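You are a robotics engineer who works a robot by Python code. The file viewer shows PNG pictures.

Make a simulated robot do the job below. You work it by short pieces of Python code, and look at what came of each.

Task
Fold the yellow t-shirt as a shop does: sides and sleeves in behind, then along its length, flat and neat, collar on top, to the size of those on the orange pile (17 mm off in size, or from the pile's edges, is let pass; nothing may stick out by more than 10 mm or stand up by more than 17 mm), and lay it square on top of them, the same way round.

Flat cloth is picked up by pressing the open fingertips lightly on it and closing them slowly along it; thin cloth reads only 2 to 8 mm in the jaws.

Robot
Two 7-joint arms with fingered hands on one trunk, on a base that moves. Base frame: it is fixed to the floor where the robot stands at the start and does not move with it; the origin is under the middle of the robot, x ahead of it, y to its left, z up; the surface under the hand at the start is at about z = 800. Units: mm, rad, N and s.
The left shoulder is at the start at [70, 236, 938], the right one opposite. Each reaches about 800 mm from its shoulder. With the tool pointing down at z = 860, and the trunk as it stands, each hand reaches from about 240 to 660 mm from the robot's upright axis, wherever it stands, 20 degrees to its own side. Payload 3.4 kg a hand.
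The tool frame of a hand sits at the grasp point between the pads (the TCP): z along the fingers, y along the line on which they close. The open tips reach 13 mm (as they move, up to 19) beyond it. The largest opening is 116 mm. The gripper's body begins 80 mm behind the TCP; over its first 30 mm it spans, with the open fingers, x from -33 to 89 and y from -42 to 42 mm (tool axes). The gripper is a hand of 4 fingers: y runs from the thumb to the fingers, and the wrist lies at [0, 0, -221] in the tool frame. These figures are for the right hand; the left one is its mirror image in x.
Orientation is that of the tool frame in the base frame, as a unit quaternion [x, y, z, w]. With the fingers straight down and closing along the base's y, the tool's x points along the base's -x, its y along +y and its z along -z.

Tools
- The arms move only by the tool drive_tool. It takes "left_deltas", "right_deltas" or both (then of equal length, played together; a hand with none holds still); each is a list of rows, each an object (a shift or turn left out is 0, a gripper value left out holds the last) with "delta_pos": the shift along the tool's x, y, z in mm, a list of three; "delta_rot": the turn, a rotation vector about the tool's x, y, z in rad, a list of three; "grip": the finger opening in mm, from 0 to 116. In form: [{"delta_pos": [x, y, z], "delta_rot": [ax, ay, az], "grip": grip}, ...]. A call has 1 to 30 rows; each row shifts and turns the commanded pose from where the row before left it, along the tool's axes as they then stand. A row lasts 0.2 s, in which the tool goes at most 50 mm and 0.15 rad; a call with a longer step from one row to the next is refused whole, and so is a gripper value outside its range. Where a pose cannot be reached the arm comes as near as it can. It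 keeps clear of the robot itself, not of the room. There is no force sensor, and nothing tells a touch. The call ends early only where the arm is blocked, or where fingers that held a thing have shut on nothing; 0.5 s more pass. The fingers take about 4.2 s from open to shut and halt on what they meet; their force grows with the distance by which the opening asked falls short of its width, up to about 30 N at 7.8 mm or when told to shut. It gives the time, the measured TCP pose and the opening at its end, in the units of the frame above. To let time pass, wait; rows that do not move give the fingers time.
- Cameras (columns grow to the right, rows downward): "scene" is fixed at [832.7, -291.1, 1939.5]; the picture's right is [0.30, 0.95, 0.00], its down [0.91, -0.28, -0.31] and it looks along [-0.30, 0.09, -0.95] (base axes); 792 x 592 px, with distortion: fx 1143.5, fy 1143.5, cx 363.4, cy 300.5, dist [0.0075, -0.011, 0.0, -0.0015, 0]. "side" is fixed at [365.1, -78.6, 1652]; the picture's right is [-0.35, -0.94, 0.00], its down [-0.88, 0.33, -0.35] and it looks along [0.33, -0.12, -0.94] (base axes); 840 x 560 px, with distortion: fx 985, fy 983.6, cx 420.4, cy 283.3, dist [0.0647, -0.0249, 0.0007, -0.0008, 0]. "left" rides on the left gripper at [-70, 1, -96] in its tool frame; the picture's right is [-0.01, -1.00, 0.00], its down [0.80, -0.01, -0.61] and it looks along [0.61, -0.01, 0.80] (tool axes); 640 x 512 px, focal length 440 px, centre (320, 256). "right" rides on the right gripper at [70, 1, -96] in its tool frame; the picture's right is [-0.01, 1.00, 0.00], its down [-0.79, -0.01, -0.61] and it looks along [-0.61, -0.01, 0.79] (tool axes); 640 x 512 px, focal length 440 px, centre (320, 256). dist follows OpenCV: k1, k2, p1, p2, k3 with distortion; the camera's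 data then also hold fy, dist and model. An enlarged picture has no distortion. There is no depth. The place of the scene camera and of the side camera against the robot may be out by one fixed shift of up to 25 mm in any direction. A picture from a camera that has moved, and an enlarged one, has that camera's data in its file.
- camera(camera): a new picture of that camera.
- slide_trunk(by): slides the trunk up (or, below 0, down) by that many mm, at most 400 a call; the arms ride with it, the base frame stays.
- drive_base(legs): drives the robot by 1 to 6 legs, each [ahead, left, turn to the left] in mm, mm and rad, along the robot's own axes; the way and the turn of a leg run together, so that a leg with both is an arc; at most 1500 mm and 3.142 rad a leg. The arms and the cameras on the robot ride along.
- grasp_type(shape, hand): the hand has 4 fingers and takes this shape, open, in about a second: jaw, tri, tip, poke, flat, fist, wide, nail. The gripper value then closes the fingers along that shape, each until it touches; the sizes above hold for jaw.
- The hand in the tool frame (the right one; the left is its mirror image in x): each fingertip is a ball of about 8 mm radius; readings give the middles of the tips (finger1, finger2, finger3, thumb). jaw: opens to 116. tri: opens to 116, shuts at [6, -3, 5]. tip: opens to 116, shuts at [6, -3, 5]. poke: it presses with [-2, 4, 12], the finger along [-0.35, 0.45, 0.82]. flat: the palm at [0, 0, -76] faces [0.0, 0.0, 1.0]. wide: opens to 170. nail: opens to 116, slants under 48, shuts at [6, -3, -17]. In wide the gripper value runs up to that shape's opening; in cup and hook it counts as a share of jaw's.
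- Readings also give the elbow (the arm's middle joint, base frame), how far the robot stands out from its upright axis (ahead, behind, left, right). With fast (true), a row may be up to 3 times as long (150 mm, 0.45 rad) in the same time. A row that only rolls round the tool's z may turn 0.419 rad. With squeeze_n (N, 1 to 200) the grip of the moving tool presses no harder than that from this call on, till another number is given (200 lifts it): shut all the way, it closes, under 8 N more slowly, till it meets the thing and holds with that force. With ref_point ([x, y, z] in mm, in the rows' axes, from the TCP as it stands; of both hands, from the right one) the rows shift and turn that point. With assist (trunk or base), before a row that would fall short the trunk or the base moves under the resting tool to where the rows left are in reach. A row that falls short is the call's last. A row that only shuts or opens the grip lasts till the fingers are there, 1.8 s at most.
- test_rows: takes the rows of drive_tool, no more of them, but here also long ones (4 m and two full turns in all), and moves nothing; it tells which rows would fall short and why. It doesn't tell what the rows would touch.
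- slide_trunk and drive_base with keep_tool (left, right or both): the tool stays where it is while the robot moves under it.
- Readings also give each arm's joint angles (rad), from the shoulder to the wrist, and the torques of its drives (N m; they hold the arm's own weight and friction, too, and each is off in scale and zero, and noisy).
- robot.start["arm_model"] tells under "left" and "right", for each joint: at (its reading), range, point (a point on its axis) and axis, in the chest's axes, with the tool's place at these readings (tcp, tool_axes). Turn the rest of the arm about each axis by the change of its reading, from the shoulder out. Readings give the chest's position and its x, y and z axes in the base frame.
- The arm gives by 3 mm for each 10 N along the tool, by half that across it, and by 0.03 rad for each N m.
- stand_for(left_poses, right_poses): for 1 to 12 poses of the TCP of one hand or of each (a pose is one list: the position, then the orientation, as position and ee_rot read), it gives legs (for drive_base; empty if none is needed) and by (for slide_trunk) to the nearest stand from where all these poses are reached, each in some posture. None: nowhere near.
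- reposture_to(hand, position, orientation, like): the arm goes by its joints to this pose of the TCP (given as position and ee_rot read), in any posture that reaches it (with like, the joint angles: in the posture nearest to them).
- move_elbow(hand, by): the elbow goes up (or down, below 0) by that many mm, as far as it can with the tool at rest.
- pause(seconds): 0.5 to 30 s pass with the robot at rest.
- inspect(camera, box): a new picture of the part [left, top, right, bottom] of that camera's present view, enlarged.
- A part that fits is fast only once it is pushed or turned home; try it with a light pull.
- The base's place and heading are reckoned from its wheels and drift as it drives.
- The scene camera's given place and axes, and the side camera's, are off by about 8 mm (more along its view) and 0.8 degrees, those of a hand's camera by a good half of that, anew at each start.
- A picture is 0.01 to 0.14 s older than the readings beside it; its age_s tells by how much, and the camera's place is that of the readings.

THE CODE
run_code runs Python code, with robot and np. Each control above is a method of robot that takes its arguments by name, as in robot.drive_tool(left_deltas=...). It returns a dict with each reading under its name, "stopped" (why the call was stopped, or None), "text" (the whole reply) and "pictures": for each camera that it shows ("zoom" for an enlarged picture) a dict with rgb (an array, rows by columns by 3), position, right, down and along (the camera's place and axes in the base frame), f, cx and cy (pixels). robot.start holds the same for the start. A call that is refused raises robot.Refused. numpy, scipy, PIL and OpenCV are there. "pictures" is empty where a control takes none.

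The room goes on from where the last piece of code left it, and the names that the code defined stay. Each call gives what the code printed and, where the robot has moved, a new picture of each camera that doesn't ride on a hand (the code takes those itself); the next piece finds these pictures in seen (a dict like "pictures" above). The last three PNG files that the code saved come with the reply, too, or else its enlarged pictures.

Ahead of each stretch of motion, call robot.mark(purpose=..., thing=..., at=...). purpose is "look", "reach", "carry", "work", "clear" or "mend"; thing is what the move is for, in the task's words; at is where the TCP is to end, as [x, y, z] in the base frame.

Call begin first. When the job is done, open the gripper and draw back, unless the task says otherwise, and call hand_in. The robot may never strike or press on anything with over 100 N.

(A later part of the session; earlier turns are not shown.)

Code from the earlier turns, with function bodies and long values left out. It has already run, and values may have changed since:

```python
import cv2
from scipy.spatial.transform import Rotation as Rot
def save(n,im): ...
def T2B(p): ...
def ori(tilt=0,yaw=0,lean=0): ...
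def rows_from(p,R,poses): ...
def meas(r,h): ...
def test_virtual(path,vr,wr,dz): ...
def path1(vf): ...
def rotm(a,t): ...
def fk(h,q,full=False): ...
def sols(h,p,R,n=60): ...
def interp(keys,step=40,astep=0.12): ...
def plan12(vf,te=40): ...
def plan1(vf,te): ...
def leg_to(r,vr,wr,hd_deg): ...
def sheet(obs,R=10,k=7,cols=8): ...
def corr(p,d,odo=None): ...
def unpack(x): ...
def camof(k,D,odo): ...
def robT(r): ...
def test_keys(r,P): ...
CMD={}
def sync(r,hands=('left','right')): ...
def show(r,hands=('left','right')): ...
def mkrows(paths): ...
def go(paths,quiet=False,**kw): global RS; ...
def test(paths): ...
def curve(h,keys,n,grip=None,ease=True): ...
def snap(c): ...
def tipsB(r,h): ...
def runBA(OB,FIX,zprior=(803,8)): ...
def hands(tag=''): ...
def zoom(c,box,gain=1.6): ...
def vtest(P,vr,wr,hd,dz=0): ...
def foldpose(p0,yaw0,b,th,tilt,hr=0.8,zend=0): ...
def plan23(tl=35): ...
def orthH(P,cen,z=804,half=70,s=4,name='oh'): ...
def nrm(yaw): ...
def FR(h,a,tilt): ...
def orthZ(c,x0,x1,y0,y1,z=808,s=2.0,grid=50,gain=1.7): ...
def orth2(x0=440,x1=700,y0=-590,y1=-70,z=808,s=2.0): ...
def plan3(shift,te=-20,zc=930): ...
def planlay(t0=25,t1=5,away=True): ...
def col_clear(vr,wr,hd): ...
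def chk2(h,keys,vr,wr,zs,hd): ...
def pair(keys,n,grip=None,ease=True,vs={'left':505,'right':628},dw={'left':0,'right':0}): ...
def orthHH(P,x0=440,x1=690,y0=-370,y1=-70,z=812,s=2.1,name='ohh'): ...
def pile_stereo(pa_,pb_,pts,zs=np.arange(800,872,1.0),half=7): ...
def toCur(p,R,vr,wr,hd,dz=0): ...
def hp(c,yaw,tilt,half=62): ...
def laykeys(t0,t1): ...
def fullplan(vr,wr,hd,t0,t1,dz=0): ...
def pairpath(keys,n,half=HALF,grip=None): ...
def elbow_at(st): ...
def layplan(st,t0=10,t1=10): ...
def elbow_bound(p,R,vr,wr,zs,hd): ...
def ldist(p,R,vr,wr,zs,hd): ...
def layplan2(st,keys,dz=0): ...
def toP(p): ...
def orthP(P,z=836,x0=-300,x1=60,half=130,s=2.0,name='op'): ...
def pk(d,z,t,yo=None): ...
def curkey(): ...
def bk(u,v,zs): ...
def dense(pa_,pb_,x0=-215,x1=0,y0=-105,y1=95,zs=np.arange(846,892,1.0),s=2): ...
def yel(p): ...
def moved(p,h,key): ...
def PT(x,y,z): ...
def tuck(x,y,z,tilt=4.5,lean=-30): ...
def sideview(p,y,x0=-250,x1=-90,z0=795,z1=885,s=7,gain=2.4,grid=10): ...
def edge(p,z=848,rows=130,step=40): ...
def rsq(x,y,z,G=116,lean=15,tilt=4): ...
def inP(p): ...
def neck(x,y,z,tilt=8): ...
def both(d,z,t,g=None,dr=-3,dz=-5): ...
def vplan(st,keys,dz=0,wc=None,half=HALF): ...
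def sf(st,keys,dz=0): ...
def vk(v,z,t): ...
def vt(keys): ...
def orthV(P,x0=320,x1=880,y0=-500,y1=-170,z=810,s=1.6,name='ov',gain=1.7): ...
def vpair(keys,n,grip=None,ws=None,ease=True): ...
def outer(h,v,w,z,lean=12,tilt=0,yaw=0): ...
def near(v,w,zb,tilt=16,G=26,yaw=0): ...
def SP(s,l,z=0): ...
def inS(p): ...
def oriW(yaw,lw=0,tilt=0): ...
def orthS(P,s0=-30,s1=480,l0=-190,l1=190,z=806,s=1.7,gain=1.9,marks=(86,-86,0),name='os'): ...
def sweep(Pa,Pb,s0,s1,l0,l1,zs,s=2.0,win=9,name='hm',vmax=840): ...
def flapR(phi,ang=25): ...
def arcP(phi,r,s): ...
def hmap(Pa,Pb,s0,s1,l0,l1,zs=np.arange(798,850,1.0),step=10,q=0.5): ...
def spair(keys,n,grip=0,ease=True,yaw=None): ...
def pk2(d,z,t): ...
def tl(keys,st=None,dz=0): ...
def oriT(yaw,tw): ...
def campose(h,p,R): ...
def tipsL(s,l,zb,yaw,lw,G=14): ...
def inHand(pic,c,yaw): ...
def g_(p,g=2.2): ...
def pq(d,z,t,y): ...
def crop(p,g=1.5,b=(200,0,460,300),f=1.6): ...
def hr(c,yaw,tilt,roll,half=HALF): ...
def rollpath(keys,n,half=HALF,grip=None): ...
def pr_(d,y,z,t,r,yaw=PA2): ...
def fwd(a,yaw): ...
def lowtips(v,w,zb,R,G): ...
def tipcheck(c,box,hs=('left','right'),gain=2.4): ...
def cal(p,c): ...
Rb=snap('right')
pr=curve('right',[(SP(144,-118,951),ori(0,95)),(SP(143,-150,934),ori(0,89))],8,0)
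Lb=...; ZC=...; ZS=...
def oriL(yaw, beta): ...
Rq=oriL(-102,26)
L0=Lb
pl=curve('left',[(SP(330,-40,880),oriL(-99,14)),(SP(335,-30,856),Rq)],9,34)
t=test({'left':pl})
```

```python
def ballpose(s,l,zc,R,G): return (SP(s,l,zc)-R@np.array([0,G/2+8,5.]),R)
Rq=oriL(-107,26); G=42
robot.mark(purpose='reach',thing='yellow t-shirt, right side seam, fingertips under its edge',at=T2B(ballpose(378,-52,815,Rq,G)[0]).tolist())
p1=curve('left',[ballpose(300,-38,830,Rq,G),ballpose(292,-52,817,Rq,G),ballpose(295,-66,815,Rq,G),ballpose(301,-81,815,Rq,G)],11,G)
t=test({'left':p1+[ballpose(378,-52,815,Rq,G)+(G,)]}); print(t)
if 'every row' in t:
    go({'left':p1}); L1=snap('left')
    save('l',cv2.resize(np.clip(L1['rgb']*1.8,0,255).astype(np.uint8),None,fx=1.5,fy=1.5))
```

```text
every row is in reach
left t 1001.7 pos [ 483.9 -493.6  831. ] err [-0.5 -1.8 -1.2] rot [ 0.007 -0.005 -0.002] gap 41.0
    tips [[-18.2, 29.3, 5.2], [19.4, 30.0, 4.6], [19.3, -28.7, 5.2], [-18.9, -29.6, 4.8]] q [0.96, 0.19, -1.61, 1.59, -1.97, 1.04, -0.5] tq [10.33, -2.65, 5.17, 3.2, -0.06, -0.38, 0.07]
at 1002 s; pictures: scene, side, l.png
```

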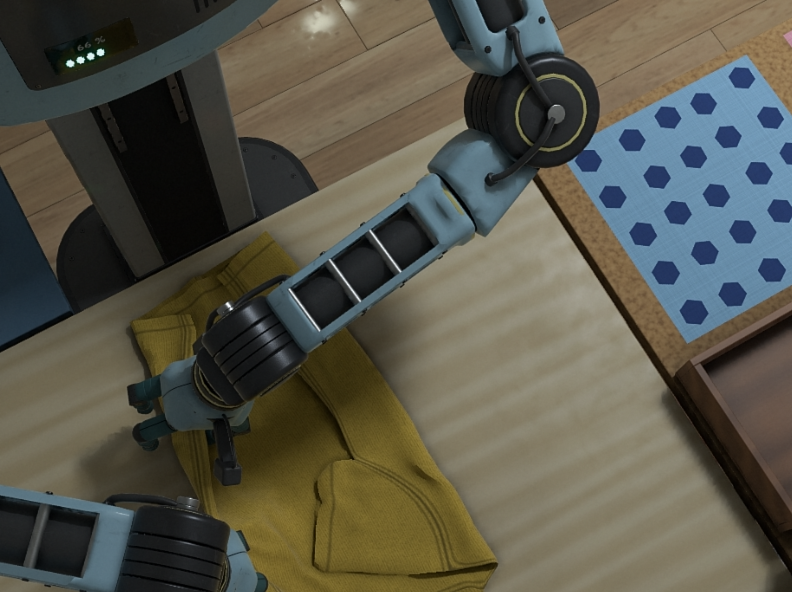

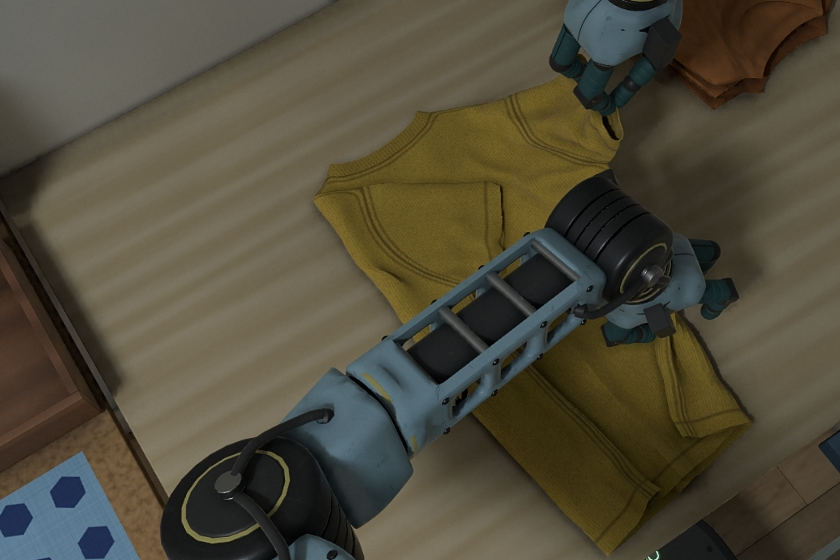

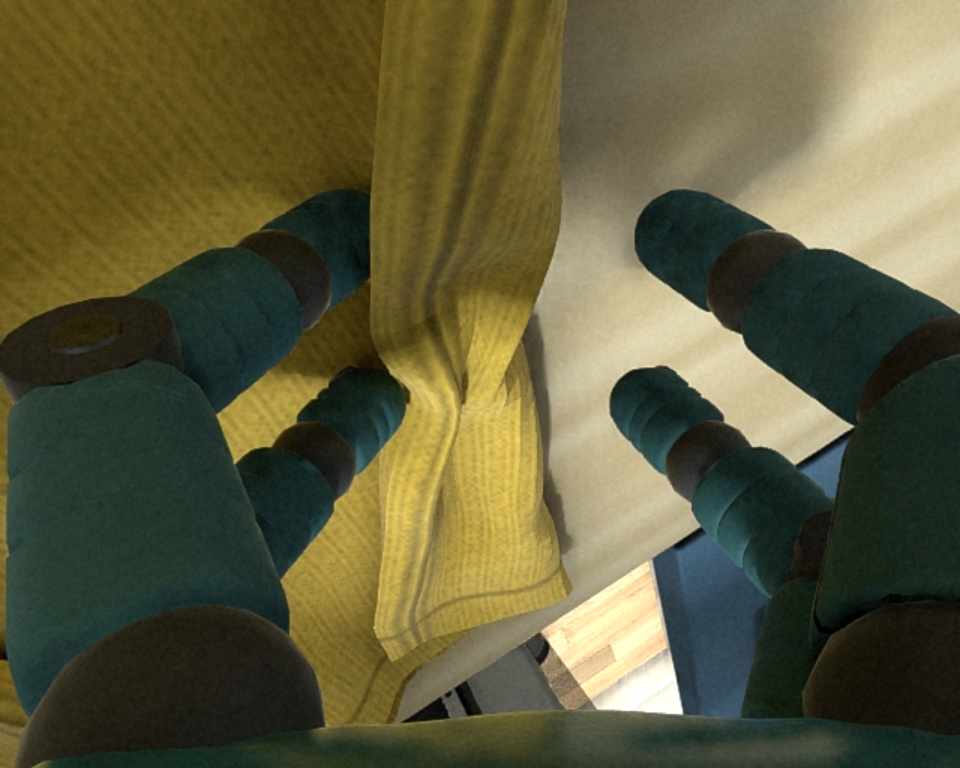

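```python
def oriLT(yaw,beta,tau): # as oriL, collar-side tips raised by tilting tau
    return Rot.from_euler('z',yaw+90,degrees=True).as_matrix()@Rot.from_euler('y',-tau,degrees=True).as_matrix()@Rot.from_euler('x',-beta,degrees=True).as_matrix()@ori(0,-90)
def b1pose(p,R,G): return (np.array(p,float)-R@np.array([-19,G/2+8,5.]),R)
def balls(pose,G): 
    return [ (inS(pose[0]+pose[1]@np.array([x,y,5.])).tolist(), round((pose[0]+pose[1]@np.array([x,y,5.]))[2],1)) for y in (G/2+8,-G/2-8) for x in (-19,19)]
print(balls(CMD['left'],G))
B1=CMD['left'][0]+CMD['left'][1]@np.array([-19,G/2+8,5.]); sb=inS(B1)
k1=b1pose(SP(sb[0]+2,sb[1]-8,816),oriLT(-115,26,2),G)
k2=b1pose(SP(sb[0]+4,sb[1]-10,828),oriLT(-118,26,18),G)
print(balls(k1,G),balls(k2,G))
cam=k2[0]+k2[1]@np.array([-70,1,-96]); print(inS(cam),cam[2])
p1=curve('left',[k1,k2],8,G)
t=test({'left':p1}); print(t)
if 'every row' in t:
    go({'left':p1}); L1=snap('left')
    save('l',cv2.resize(np.clip(L1['rgb']*1.8,0,255).astype(np.uint8),None,fx=1.5,fy=1.5))
```

```text
[([283.5, -88.3], np.float64(815.0)), ([318.5, -73.7], np.float64(815.0)), ([303.5, -136.4], np.float64(840.4)), ([338.6, -121.8], np.float64(840.4))]
[([285.5, -96.3], np.float64(816.0)), ([318.2, -77.0], np.float64(814.7)), ([312.8, -140.7], np.float64(841.4)), ([345.5, -121.4], np.float64(840.1))] [([287.5, -98.3], np.float64(828.0)), ([317.6, -78.3], np.float64(816.3)), ([322.9, -137.4], np.float64(852.2)), ([353.0, -117.4], np.float64(840.4))]
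[263.  -91.6] 941.7687047015404
every row is in reach
left t 1003.9 pos [ 473.8 -496.5  837.5] err [-0.8 -1.5 -1. ] rot [ 0.003 -0.004 -0.005] gap 41.0
    tips [[-18.2, 29.3, 5.2], [19.4, 30.0, 4.6], [19.3, -28.7, 5.2], [-18.9, -29.6, 4.8]] q [0.95, 0.28, -1.69, 1.79, -2.28, 0.9, -0.55] tq [10.12, -1.78, 4.95, 3.35, -0.11, -0.39, -0.04]
at 1004 s; pictures: scene, side, l.png
```

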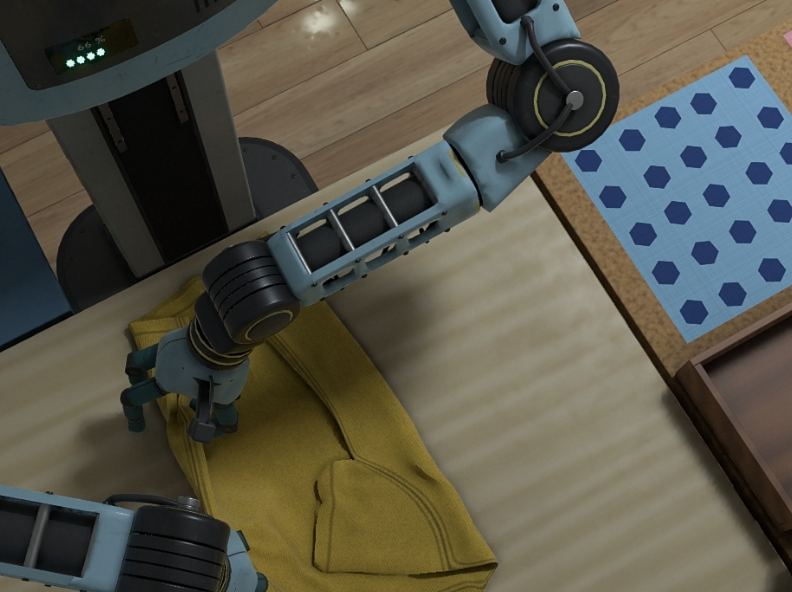

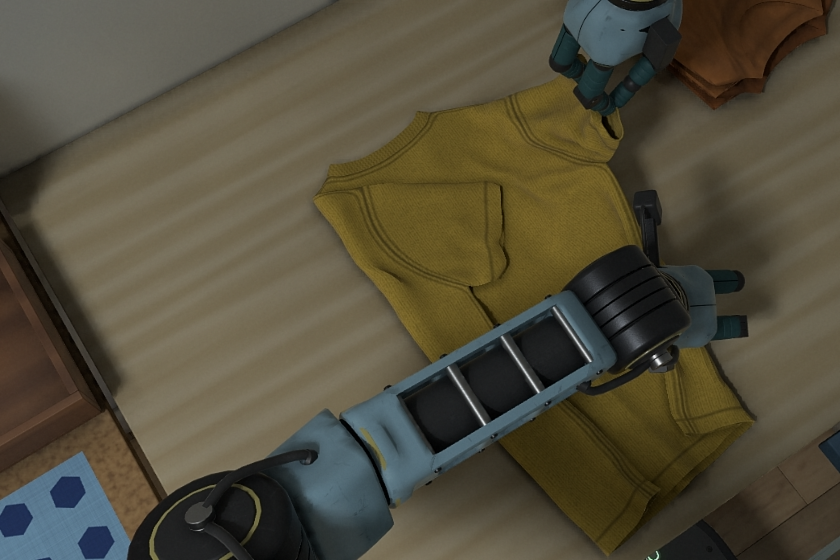

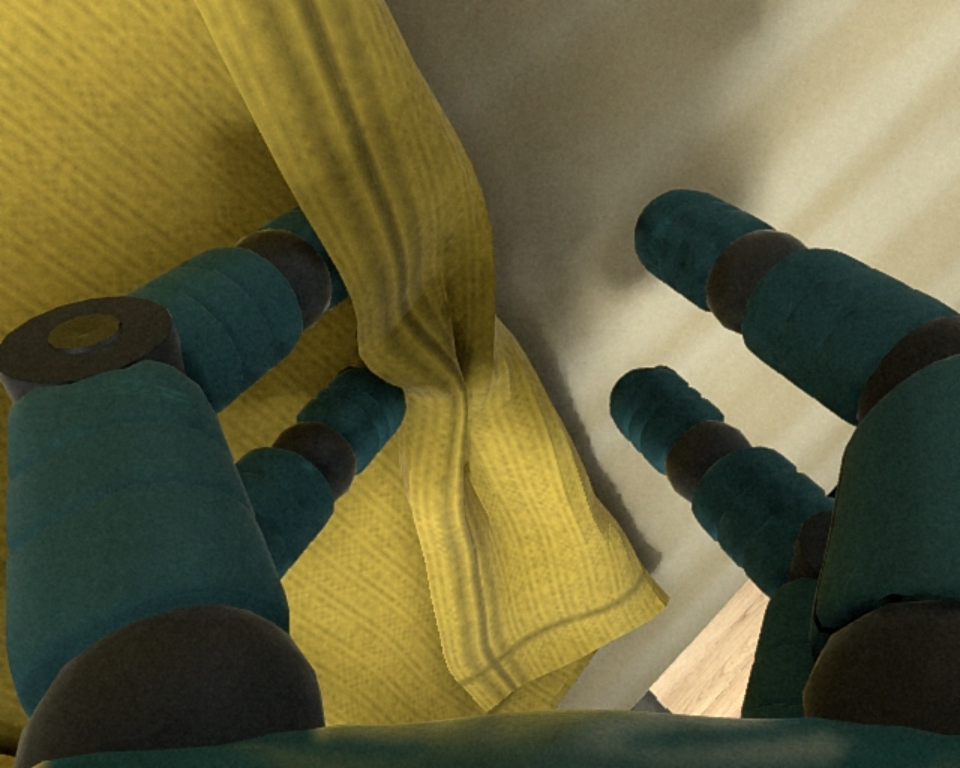

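```python
k1=b1pose(SP(sb[0]+4,sb[1]-9,834),oriLT(-134,26,27),G)
k2=b1pose(SP(sb[0]+5,sb[1]-9,836),oriLT(-132,26,31),G)
k3=b1pose(SP(sb[0]+6,sb[1]-9,836),oriLT(-106,26,31),G)
print(balls(k1,G),balls(k2,G),balls(k3,G),sep='\n')
p1=curve('left',[k1,k2],6,G)
t=test({'left':p1+[k3+(G,)]}); print(t)
if 'every row' in t:
    go({'left':p1}); L1=snap('left')
    save('l',cv2.resize(np.clip(L1['rgb']*1.8,0,255).astype(np.uint8),None,fx=1.5,fy=1.5))
```

```text
[([287.5, -97.3], np.float64(834.0)), ([309.4, -71.5], np.float64(816.7)), ([334.7, -122.3], np.float64(856.7)), ([356.6, -96.5], np.float64(839.4))]
[([288.5, -97.3], np.float64(836.0)), ([310.5, -73.2], np.float64(816.4)), ([335.8, -122.8], np.float64(857.8)), ([357.8, -98.7], np.float64(838.2))]
[([289.5, -97.3], np.float64(836.0)), ([319.8, -85.3], np.float64(816.4)), ([320.9, -140.9], np.float64(857.8)), ([351.2, -129.0], np.float64(838.2))]
every row is in reach
left t 1005.6 pos [ 470.2 -486.8  840.9] err [-0.5 -1.9 -0.1] rot [ 0.001 -0.005 -0.006] gap 41.0
    tips [[-18.2, 29.3, 5.2], [19.4, 30.0, 4.6], [19.3, -28.7, 5.2], [-18.9, -29.6, 4.8]] q [0.95, 0.4, -1.74, 1.86, -2.33, 0.7, -0.83] tq [9.05, -1.02, 5.99, 4.08, -0.26, -0.5, -0.05]
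at 1006 s; pictures: scene, side, l.png
```

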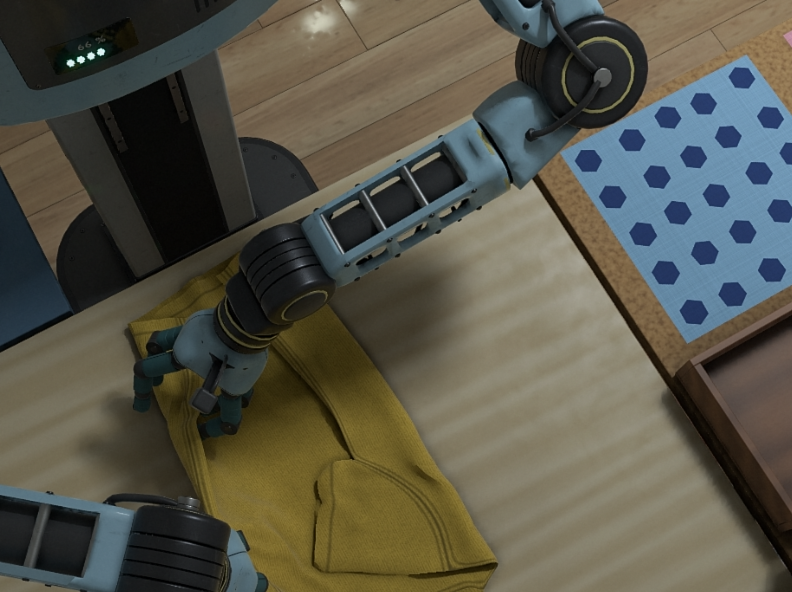

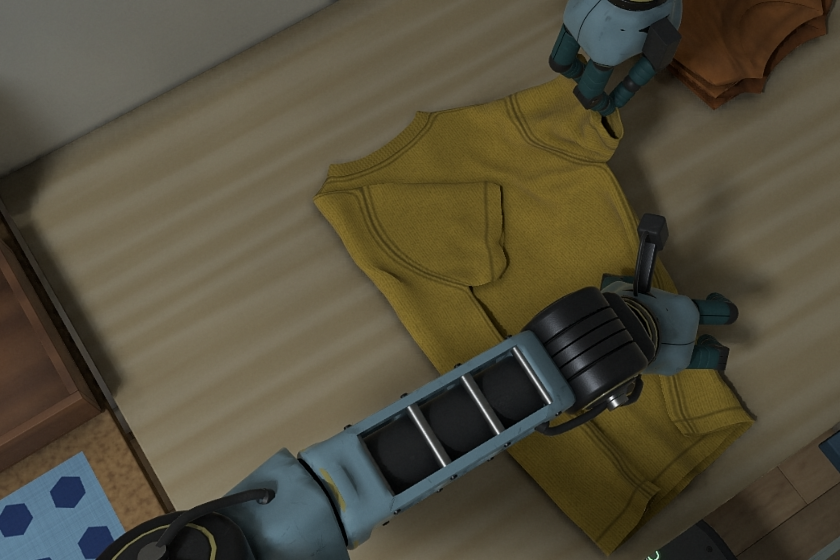

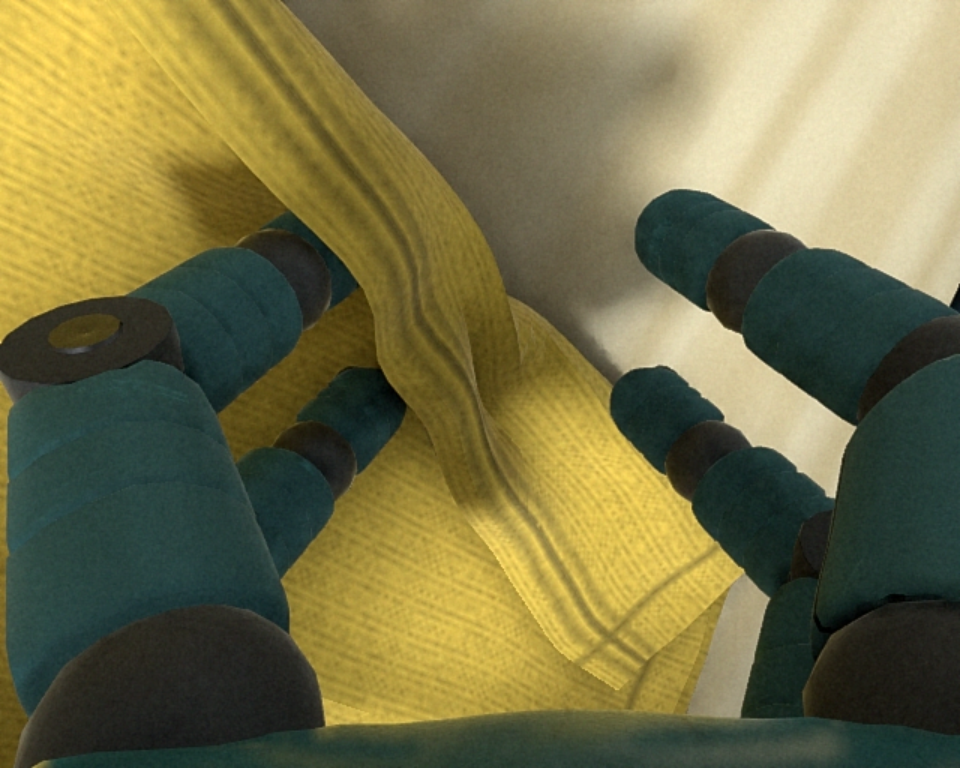

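```python
k3=b1pose(SP(sb[0]+6,sb[1]-8,835),oriLT(-110,26,29),G)
k4=b1pose(SP(316,-85,833),oriLT(-110,26,24),G)
print(balls(k3,G),balls(k4,G),sep='\n')
p1=curve('left',[k3,k4],9,G)
t=test({'left':p1}); print(t)
if 'every row' in t:
    go({'left':p1}); L1=snap('left')
    save('l',cv2.resize(np.clip(L1['rgb']*1.8,0,255).astype(np.uint8),None,fx=1.5,fy=1.5))
```

```text
[([289.5, -96.3], np.float64(835.0)), ([319.5, -81.9], np.float64(816.6)), ([323.1, -138.0], np.float64(857.2)), ([353.1, -123.6], np.float64(838.8))]
[([316.0, -85.0], np.float64(833.0)), ([347.3, -70.0], np.float64(817.5)), ([347.9, -127.5], np.float64(856.2)), ([379.2, -112.5], np.float64(840.8))]
every row is in reach
left t 1008.2 pos [ 445.1 -490.3  840.2] err [-0.7 -1.7 -0.8] rot [ 0.005 -0.    -0.004] gap 41.0
    tips [[-18.2, 29.3, 5.2], [19.4, 30.0, 4.6], [19.3, -28.7, 5.2], [-18.9, -29.6, 4.8]] q [0.72, 0.34, -1.62, 1.96, -2.7, 1.03, -0.33] tq [8.25, -2.15, 4.67, 4.85, -0.33, -0.32, -0.04]
at 1008 s; pictures: scene, side, l.png
```

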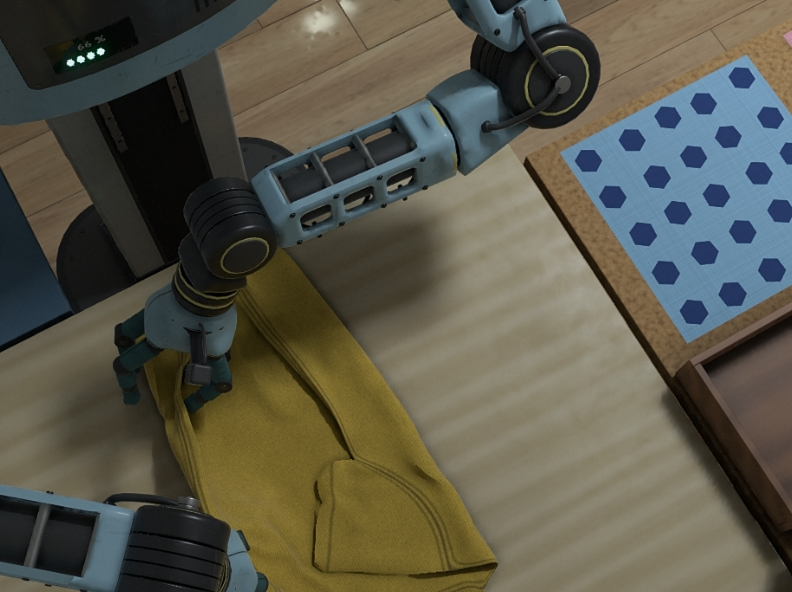

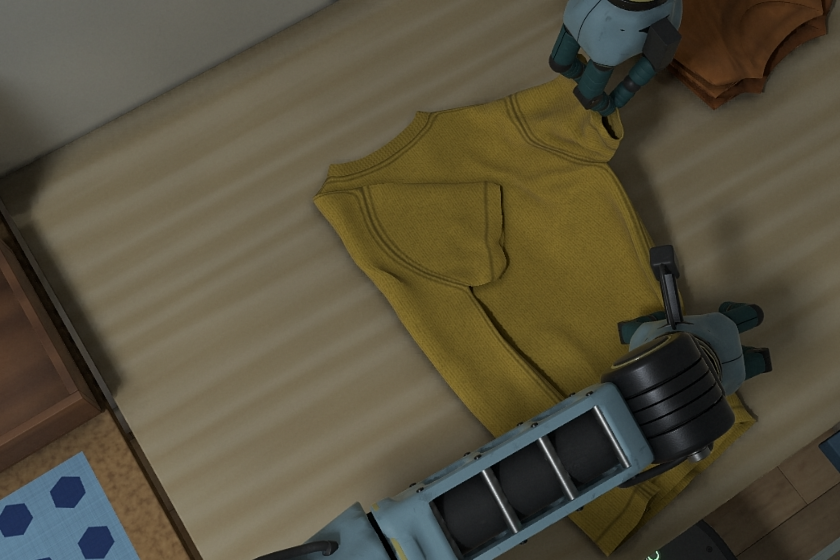

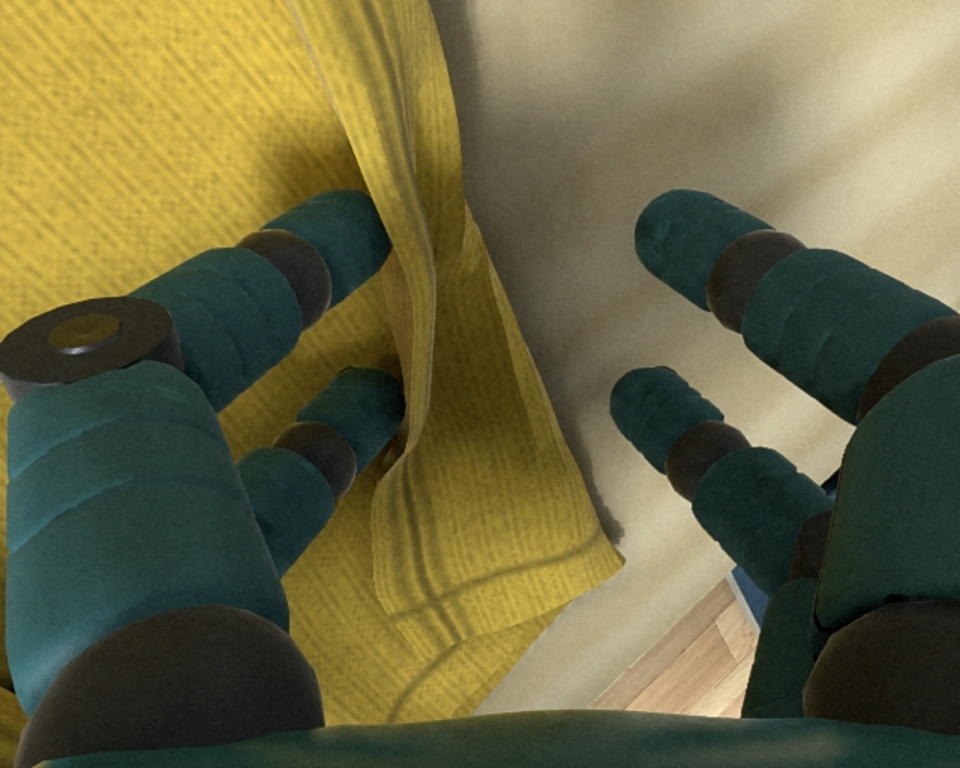

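```python
k5=b1pose(SP(332,-77,829),oriLT(-108,26,18),G)
k6=b1pose(SP(348,-70,825),oriLT(-106,26,11),G)
print(balls(k5,G),balls(k6,G),sep='\n')
p1=curve('left',[k5,k6],7,G)
t=test({'left':p1}); print(t)
if 'every row' in t:
    go({'left':p1}); L1=snap('left')
    save('l',cv2.resize(np.clip(L1['rgb']*1.8,0,255).astype(np.uint8),None,fx=1.5,fy=1.5))
```

```text
[([332.0, -77.0], np.float64(829.0)), ([365.1, -62.5], np.float64(817.3)), ([360.1, -121.6], np.float64(853.2)), ([393.2, -107.2], np.float64(841.4))]
[([348.0, -70.0], np.float64(825.0)), ([382.7, -56.3], np.float64(817.7)), ([371.7, -116.7], np.float64(850.0)), ([406.4, -103.0], np.float64(842.7))]
every row is in reach
left t 1009.9 pos [ 415.5 -481.3  836.7] err [-0.3 -1.7 -1.6] rot [ 0.003 -0.006 -0.007] gap 41.0
    tips [[-18.2, 29.3, 5.2], [19.4, 30.0, 4.6], [19.3, -28.7, 5.2], [-18.9, -29.6, 4.8]] q [0.72, 0.32, -1.6, 1.97, -2.51, 1.13, -0.27] tq [7.05, -2.61, 4.91, 4.37, -0.05, -0.24, 0.01]
at 1010 s; pictures: scene, side, l.png
```

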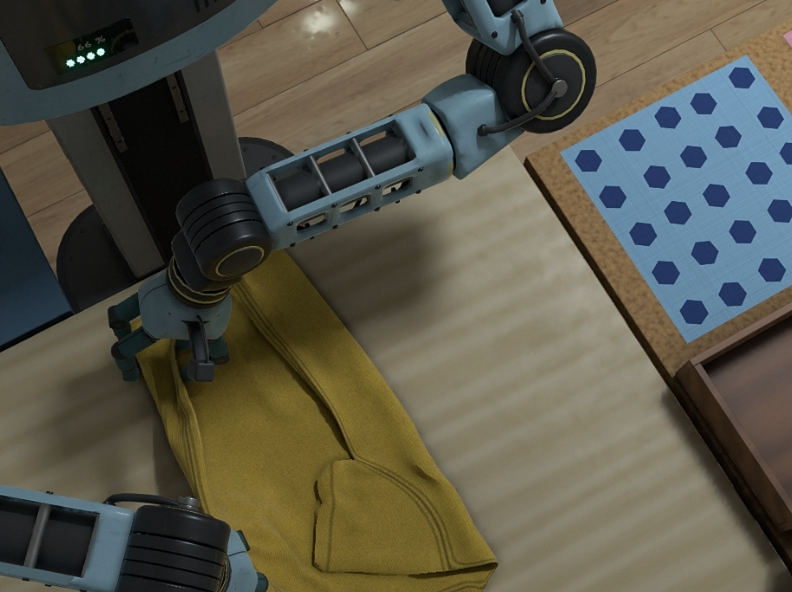

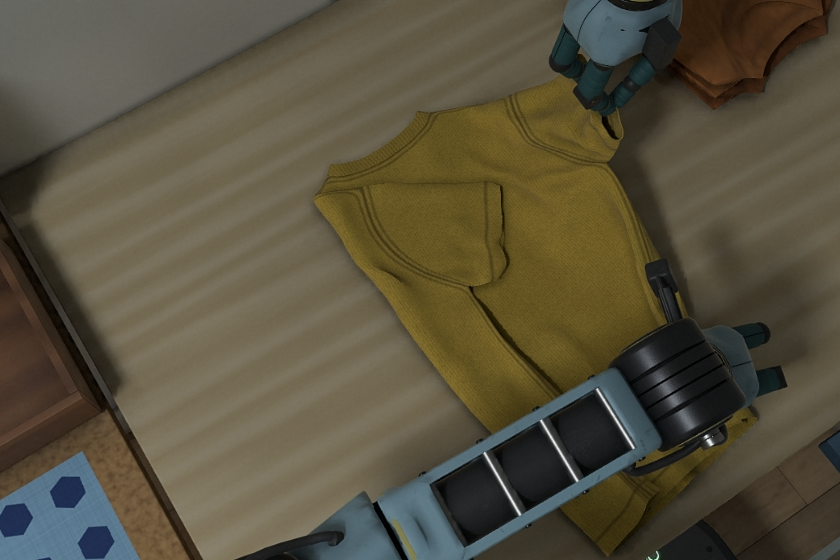

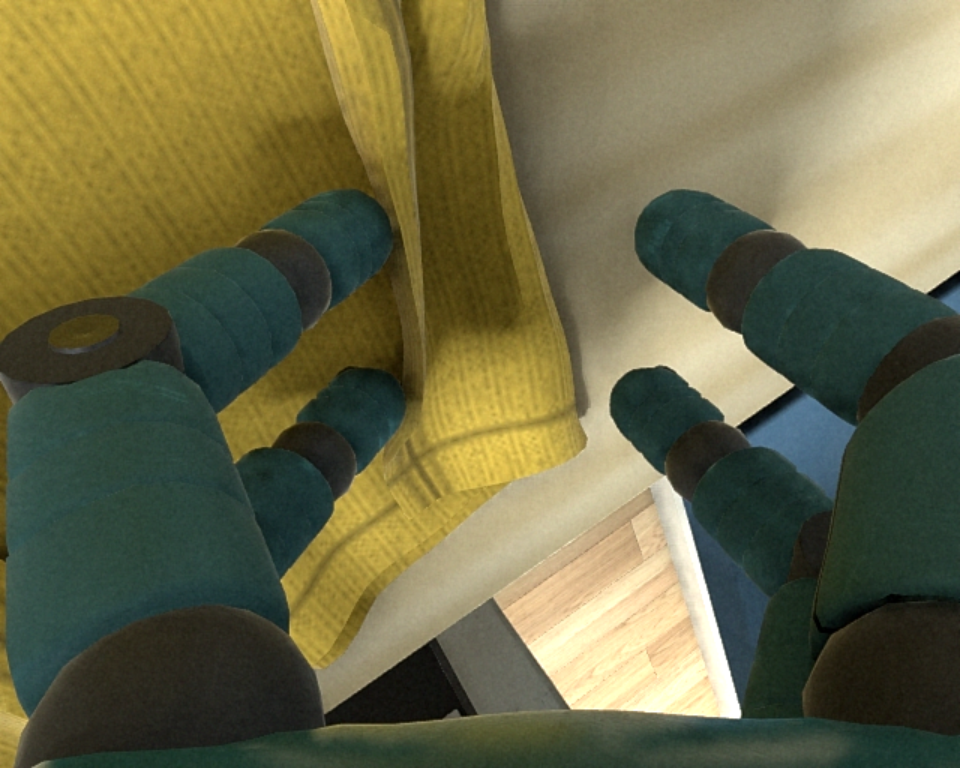

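```python
robot.mark(purpose='work',thing='yellow t-shirt, pinch the right side seam near the hem',at=T2B(SP(368,-70,826)).tolist())
Rk=oriLT(-106,24,8)
p1=[]
for i,(g,gg) in enumerate(((36,37),(30,32),(24,26),(18,20),(13,14),(0,8),(0,3),(0,0.5),(0,0),(0,0.1))):
    f=min(1,(i+1)/5); R=oriLT(-106,26-3*f,11-3*f)
    p1.append(b1pose(SP(348.5,-70-2*f,825-2*f),R,gg)+(g,))
print(balls(p1[-1],0))
go({'left':p1}); L1=snap('left')
save('l',cv2.resize(np.clip(L1['rgb']*1.8,0,255).astype(np.uint8),None,fx=1.5,fy=1.5))
```

```text
[([348.5, -72.0], np.float64(823.0)), ([383.5, -58.2], np.float64(817.7)), ([354.8, -85.4], np.float64(829.2)), ([389.7, -71.6], np.float64(823.9))]
left t 1012.4 pos [ 422.4 -466.1  827.3] err [-0.2 -1.7 -0.7] rot [ 0.003 -0.006 -0.004] gap 0.0
    tips [[-19.3, 8.2, 6.3], [19.6, 9.1, 6.1], [18.9, -5.7, 5.5], [-18.9, -5.6, 5.0]] q [0.74, 0.33, -1.59, 1.94, -2.44, 1.16, -0.29] tq [8.16, -1.34, 4.54, 4.67, -0.6, 0.02, 0.06]
at 1013 s; pictures: scene, side, l.png
```

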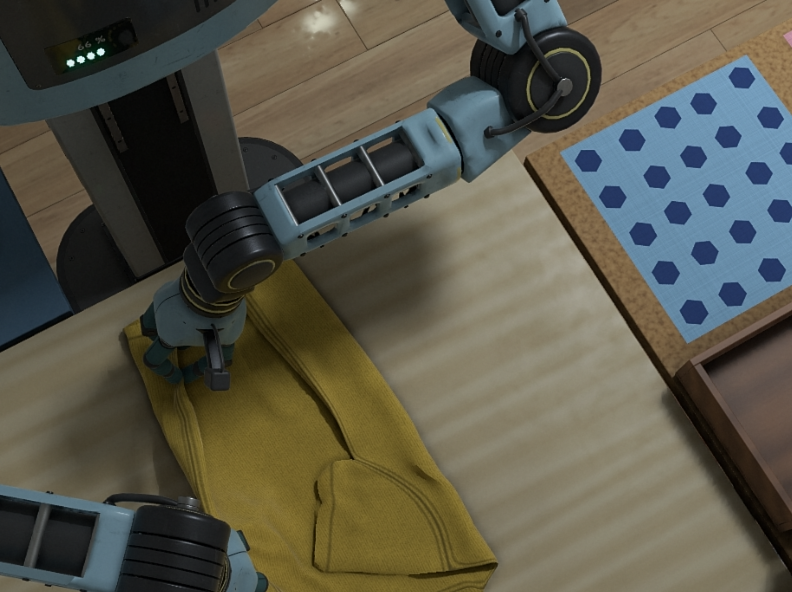

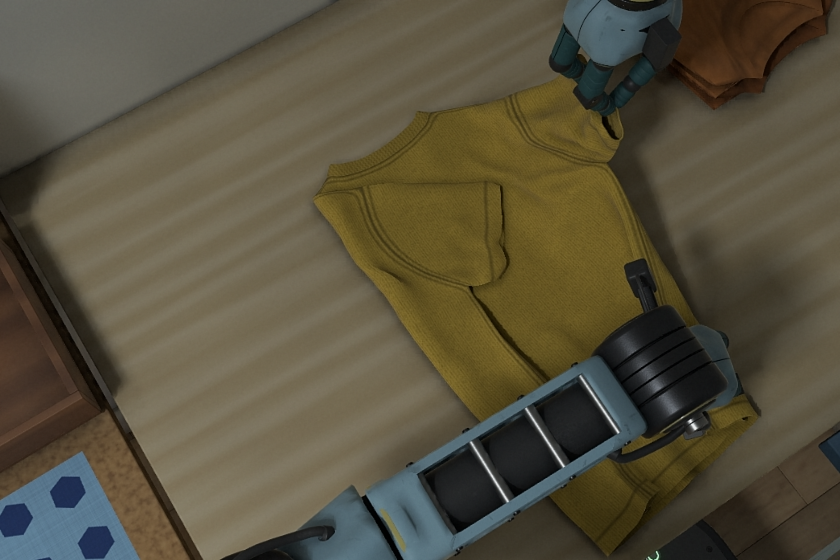

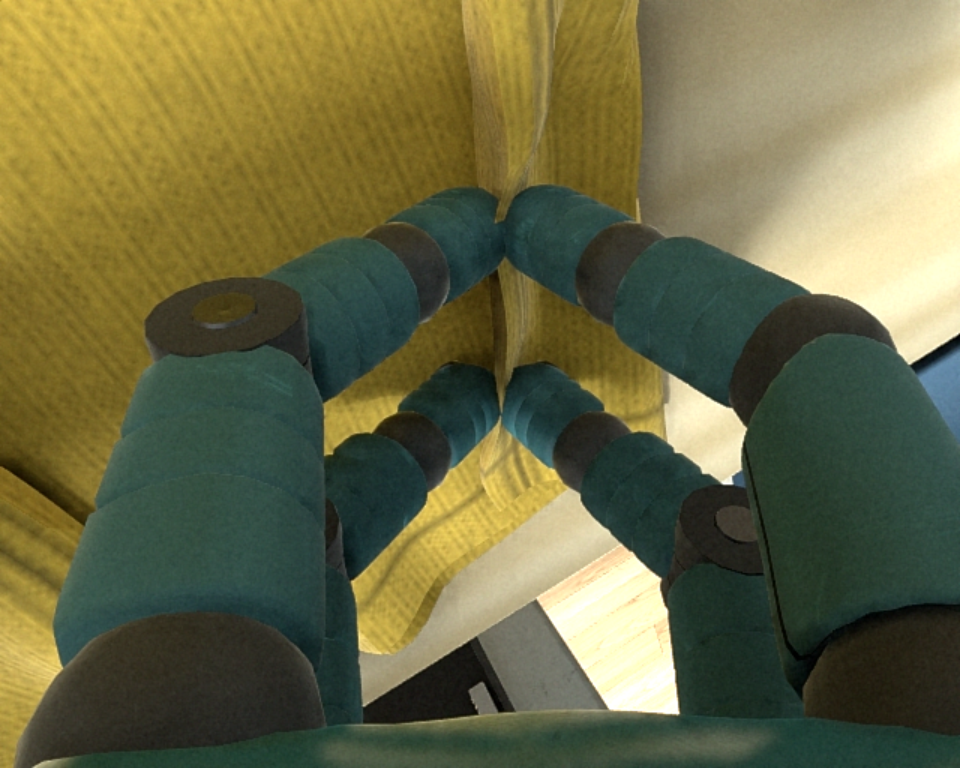

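```python
robot.mark(purpose='work',thing='yellow t-shirt, fold its right side and sleeve in',at=T2B(SP(388,-5,824)).tolist())
def oriR(yaw,beta): # right hand, body leaning toward its -y side
    return ori(0,yaw)@Rot.from_euler('x',-beta,degrees=True).as_matrix()
Rt=oriR(124,16); print('z axis',Rt[:,2].round(2),'y',Rt[:,1].round(2))
pl=curve('left',[(SP(372,-70,842),oriLT(-103,23,6)),(SP(379,-58,856),oriLT(-97,23,3)),(SP(385,-38,857),oriLT(-90,23,0)),(SP(387,-18,844),oriLT(-86,24,0)),(SP(388,-8,832),oriLT(-84.4,24,0))],20,0)
pr=curve('right',[(SP(145,-88,954),ori(0,100)),(SP(148,-28,926),oriR(112,4)),(SP(151,6,895),oriR(119,9)),(SP(153,28,862),oriR(123,14)),(SP(154,37,845),Rt)],20,0)
t=test({'left':pl,'right':pr}); print(t)
```

```text
z axis [ 0.15 -0.23 -0.96] y [ 0.54 -0.8   0.28]
every row is in reach
at 1013 s; pictures: scene, side
```

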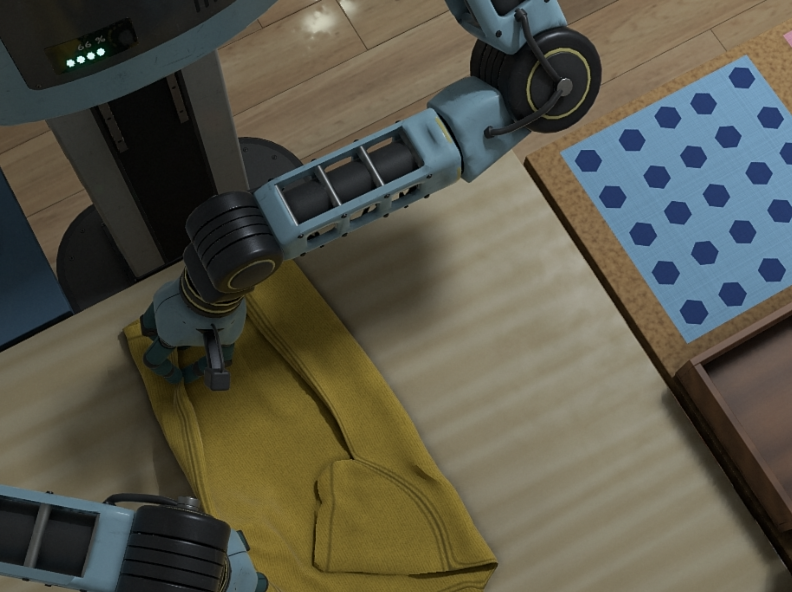

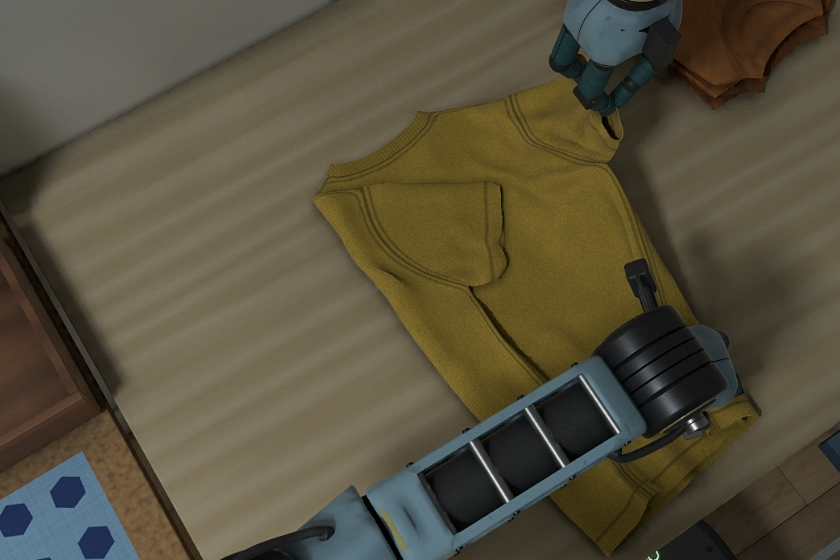

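```python
go({'left':pl[:10],'right':pr[:10]}); P=hands()
ZS,ims=zoom('side',[330,60,790,520],2.4); save('zs',ims)
```

```text
left t 1017.3 pos [ 408.1 -448.9  855.9] err [-0.6 -0.3 -0.6] rot [ 0.    -0.003 -0.009] gap 0.0
    tips [[-18.8, 9.6, 6.5], [19.1, 7.8, 5.9], [18.9, -5.7, 5.5], [-20.4, -4.0, 3.5]] q [0.71, 0.38, -1.52, 2.07, -2.42, 1.29, -0.07] tq [7.59, -1.76, 4.28, 5.15, -0.05, -0.26, 0.07]
right t 1017.3 pos [ 642.4 -411.4  933. ] err [ 2.2  0.9 -0.3] rot [-0.001  0.     0.   ] gap 0.0
    tips [[18.6, 7.7, 5.8], [-19.0, 4.4, 3.2], [-19.1, -7.3, 5.7], [18.3, -7.3, 4.7]] q [1.12, 0.31, -1.27, 1.5, -2.05, 1.71, -0.8] tq [12.12, -1.65, 5.53, 2.14, -0.19, -0.15, 0.04]
at 1018 s; pictures: scene, side, hands.png, zs.png
```

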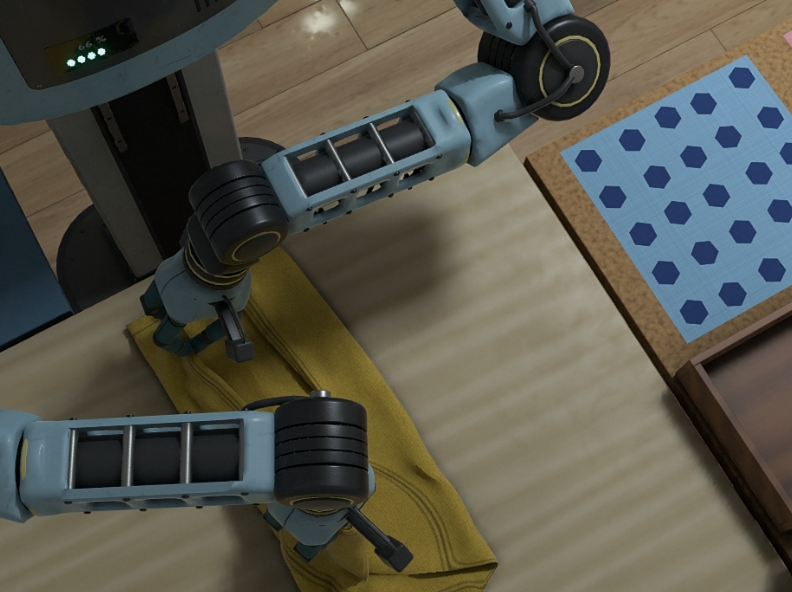

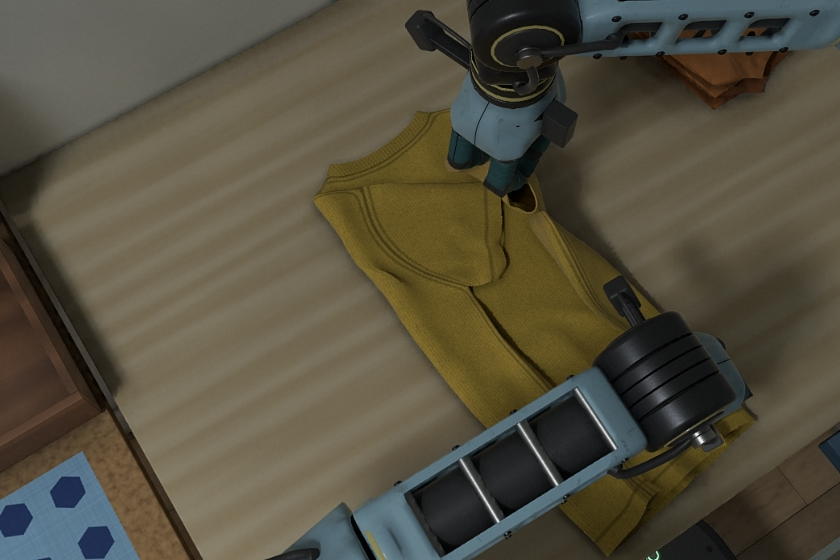

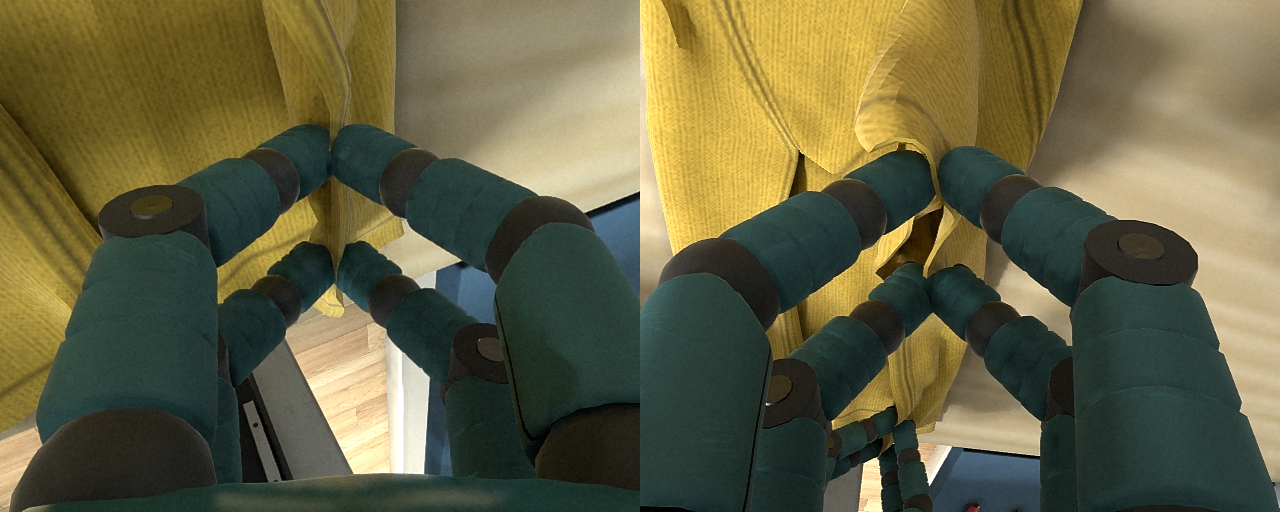

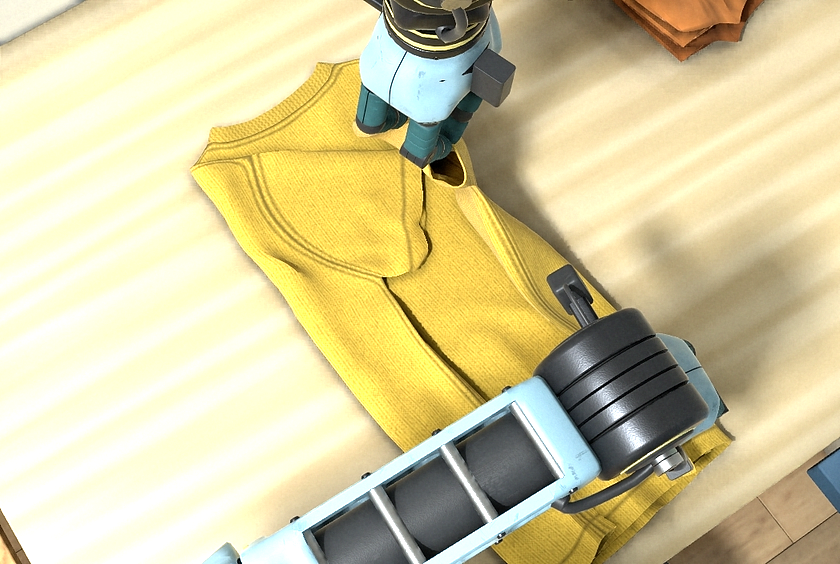

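```python
pl2=curve('left',[(SP(390,-36,857),oriLT(-89,23,0)),(SP(392,-18,845),oriLT(-86,24,0)),(SP(392,-8,833),oriLT(-84.4,24,0))],11,0)
pr2=curve('right',[(SP(149,-12,912),oriR(115,6)),(SP(151,8,893),oriR(119,9)),(SP(153,28,862),oriR(123,14)),(SP(154,37,845),Rt)],11,0)
t=test({'left':pl2,'right':pr2}); print(t)
if 'every row' in t:
    go({'left':pl2,'right':pr2}); P=hands()
    ZC,imc=zoom('scene',[120,200,560,592],2.2); ZS,ims=zoom('side',[280,70,770,560],2.4)
    orthS([ZS,ZC],s0=-20,s1=460,l0=-130,l1=130,s=2.2,z=810,gain=2.3)
```

```text
every row is in reach
left t 1021.1 pos [ 393.1 -405.9  832.4] err [-0.6 -0.6 -0.6] rot [ 0.003  0.    -0.011] gap 0.0
    tips [[-18.7, 9.2, 7.1], [19.1, 7.8, 5.9], [18.9, -5.7, 5.5], [-20.4, -4.0, 3.5]] q [0.6, 0.55, -1.53, 2.17, -2.55, 1.22, 0.08] tq [6.57, -1.41, 3.3, 4.9, -0.09, -0.24, 0.03]
right t 1021.1 pos [ 627.8 -337.5  844.2] err [ 1.7 -0.3 -0.8] rot [ 0.003 -0.002 -0.002] gap 0.0
    tips [[18.6, 7.7, 5.8], [-19.8, 3.0, 4.4], [-19.1, -7.3, 5.7], [18.3, -7.3, 4.7]] q [1.08, -0.04, -1.55, 1.15, -2.26, 1.58, -0.9] tq [10.56, -2.61, 4.8, 1.87, -0.27, -0.02, 0.07]
at 1021 s; pictures: scene, side, hands.png, os.png
```

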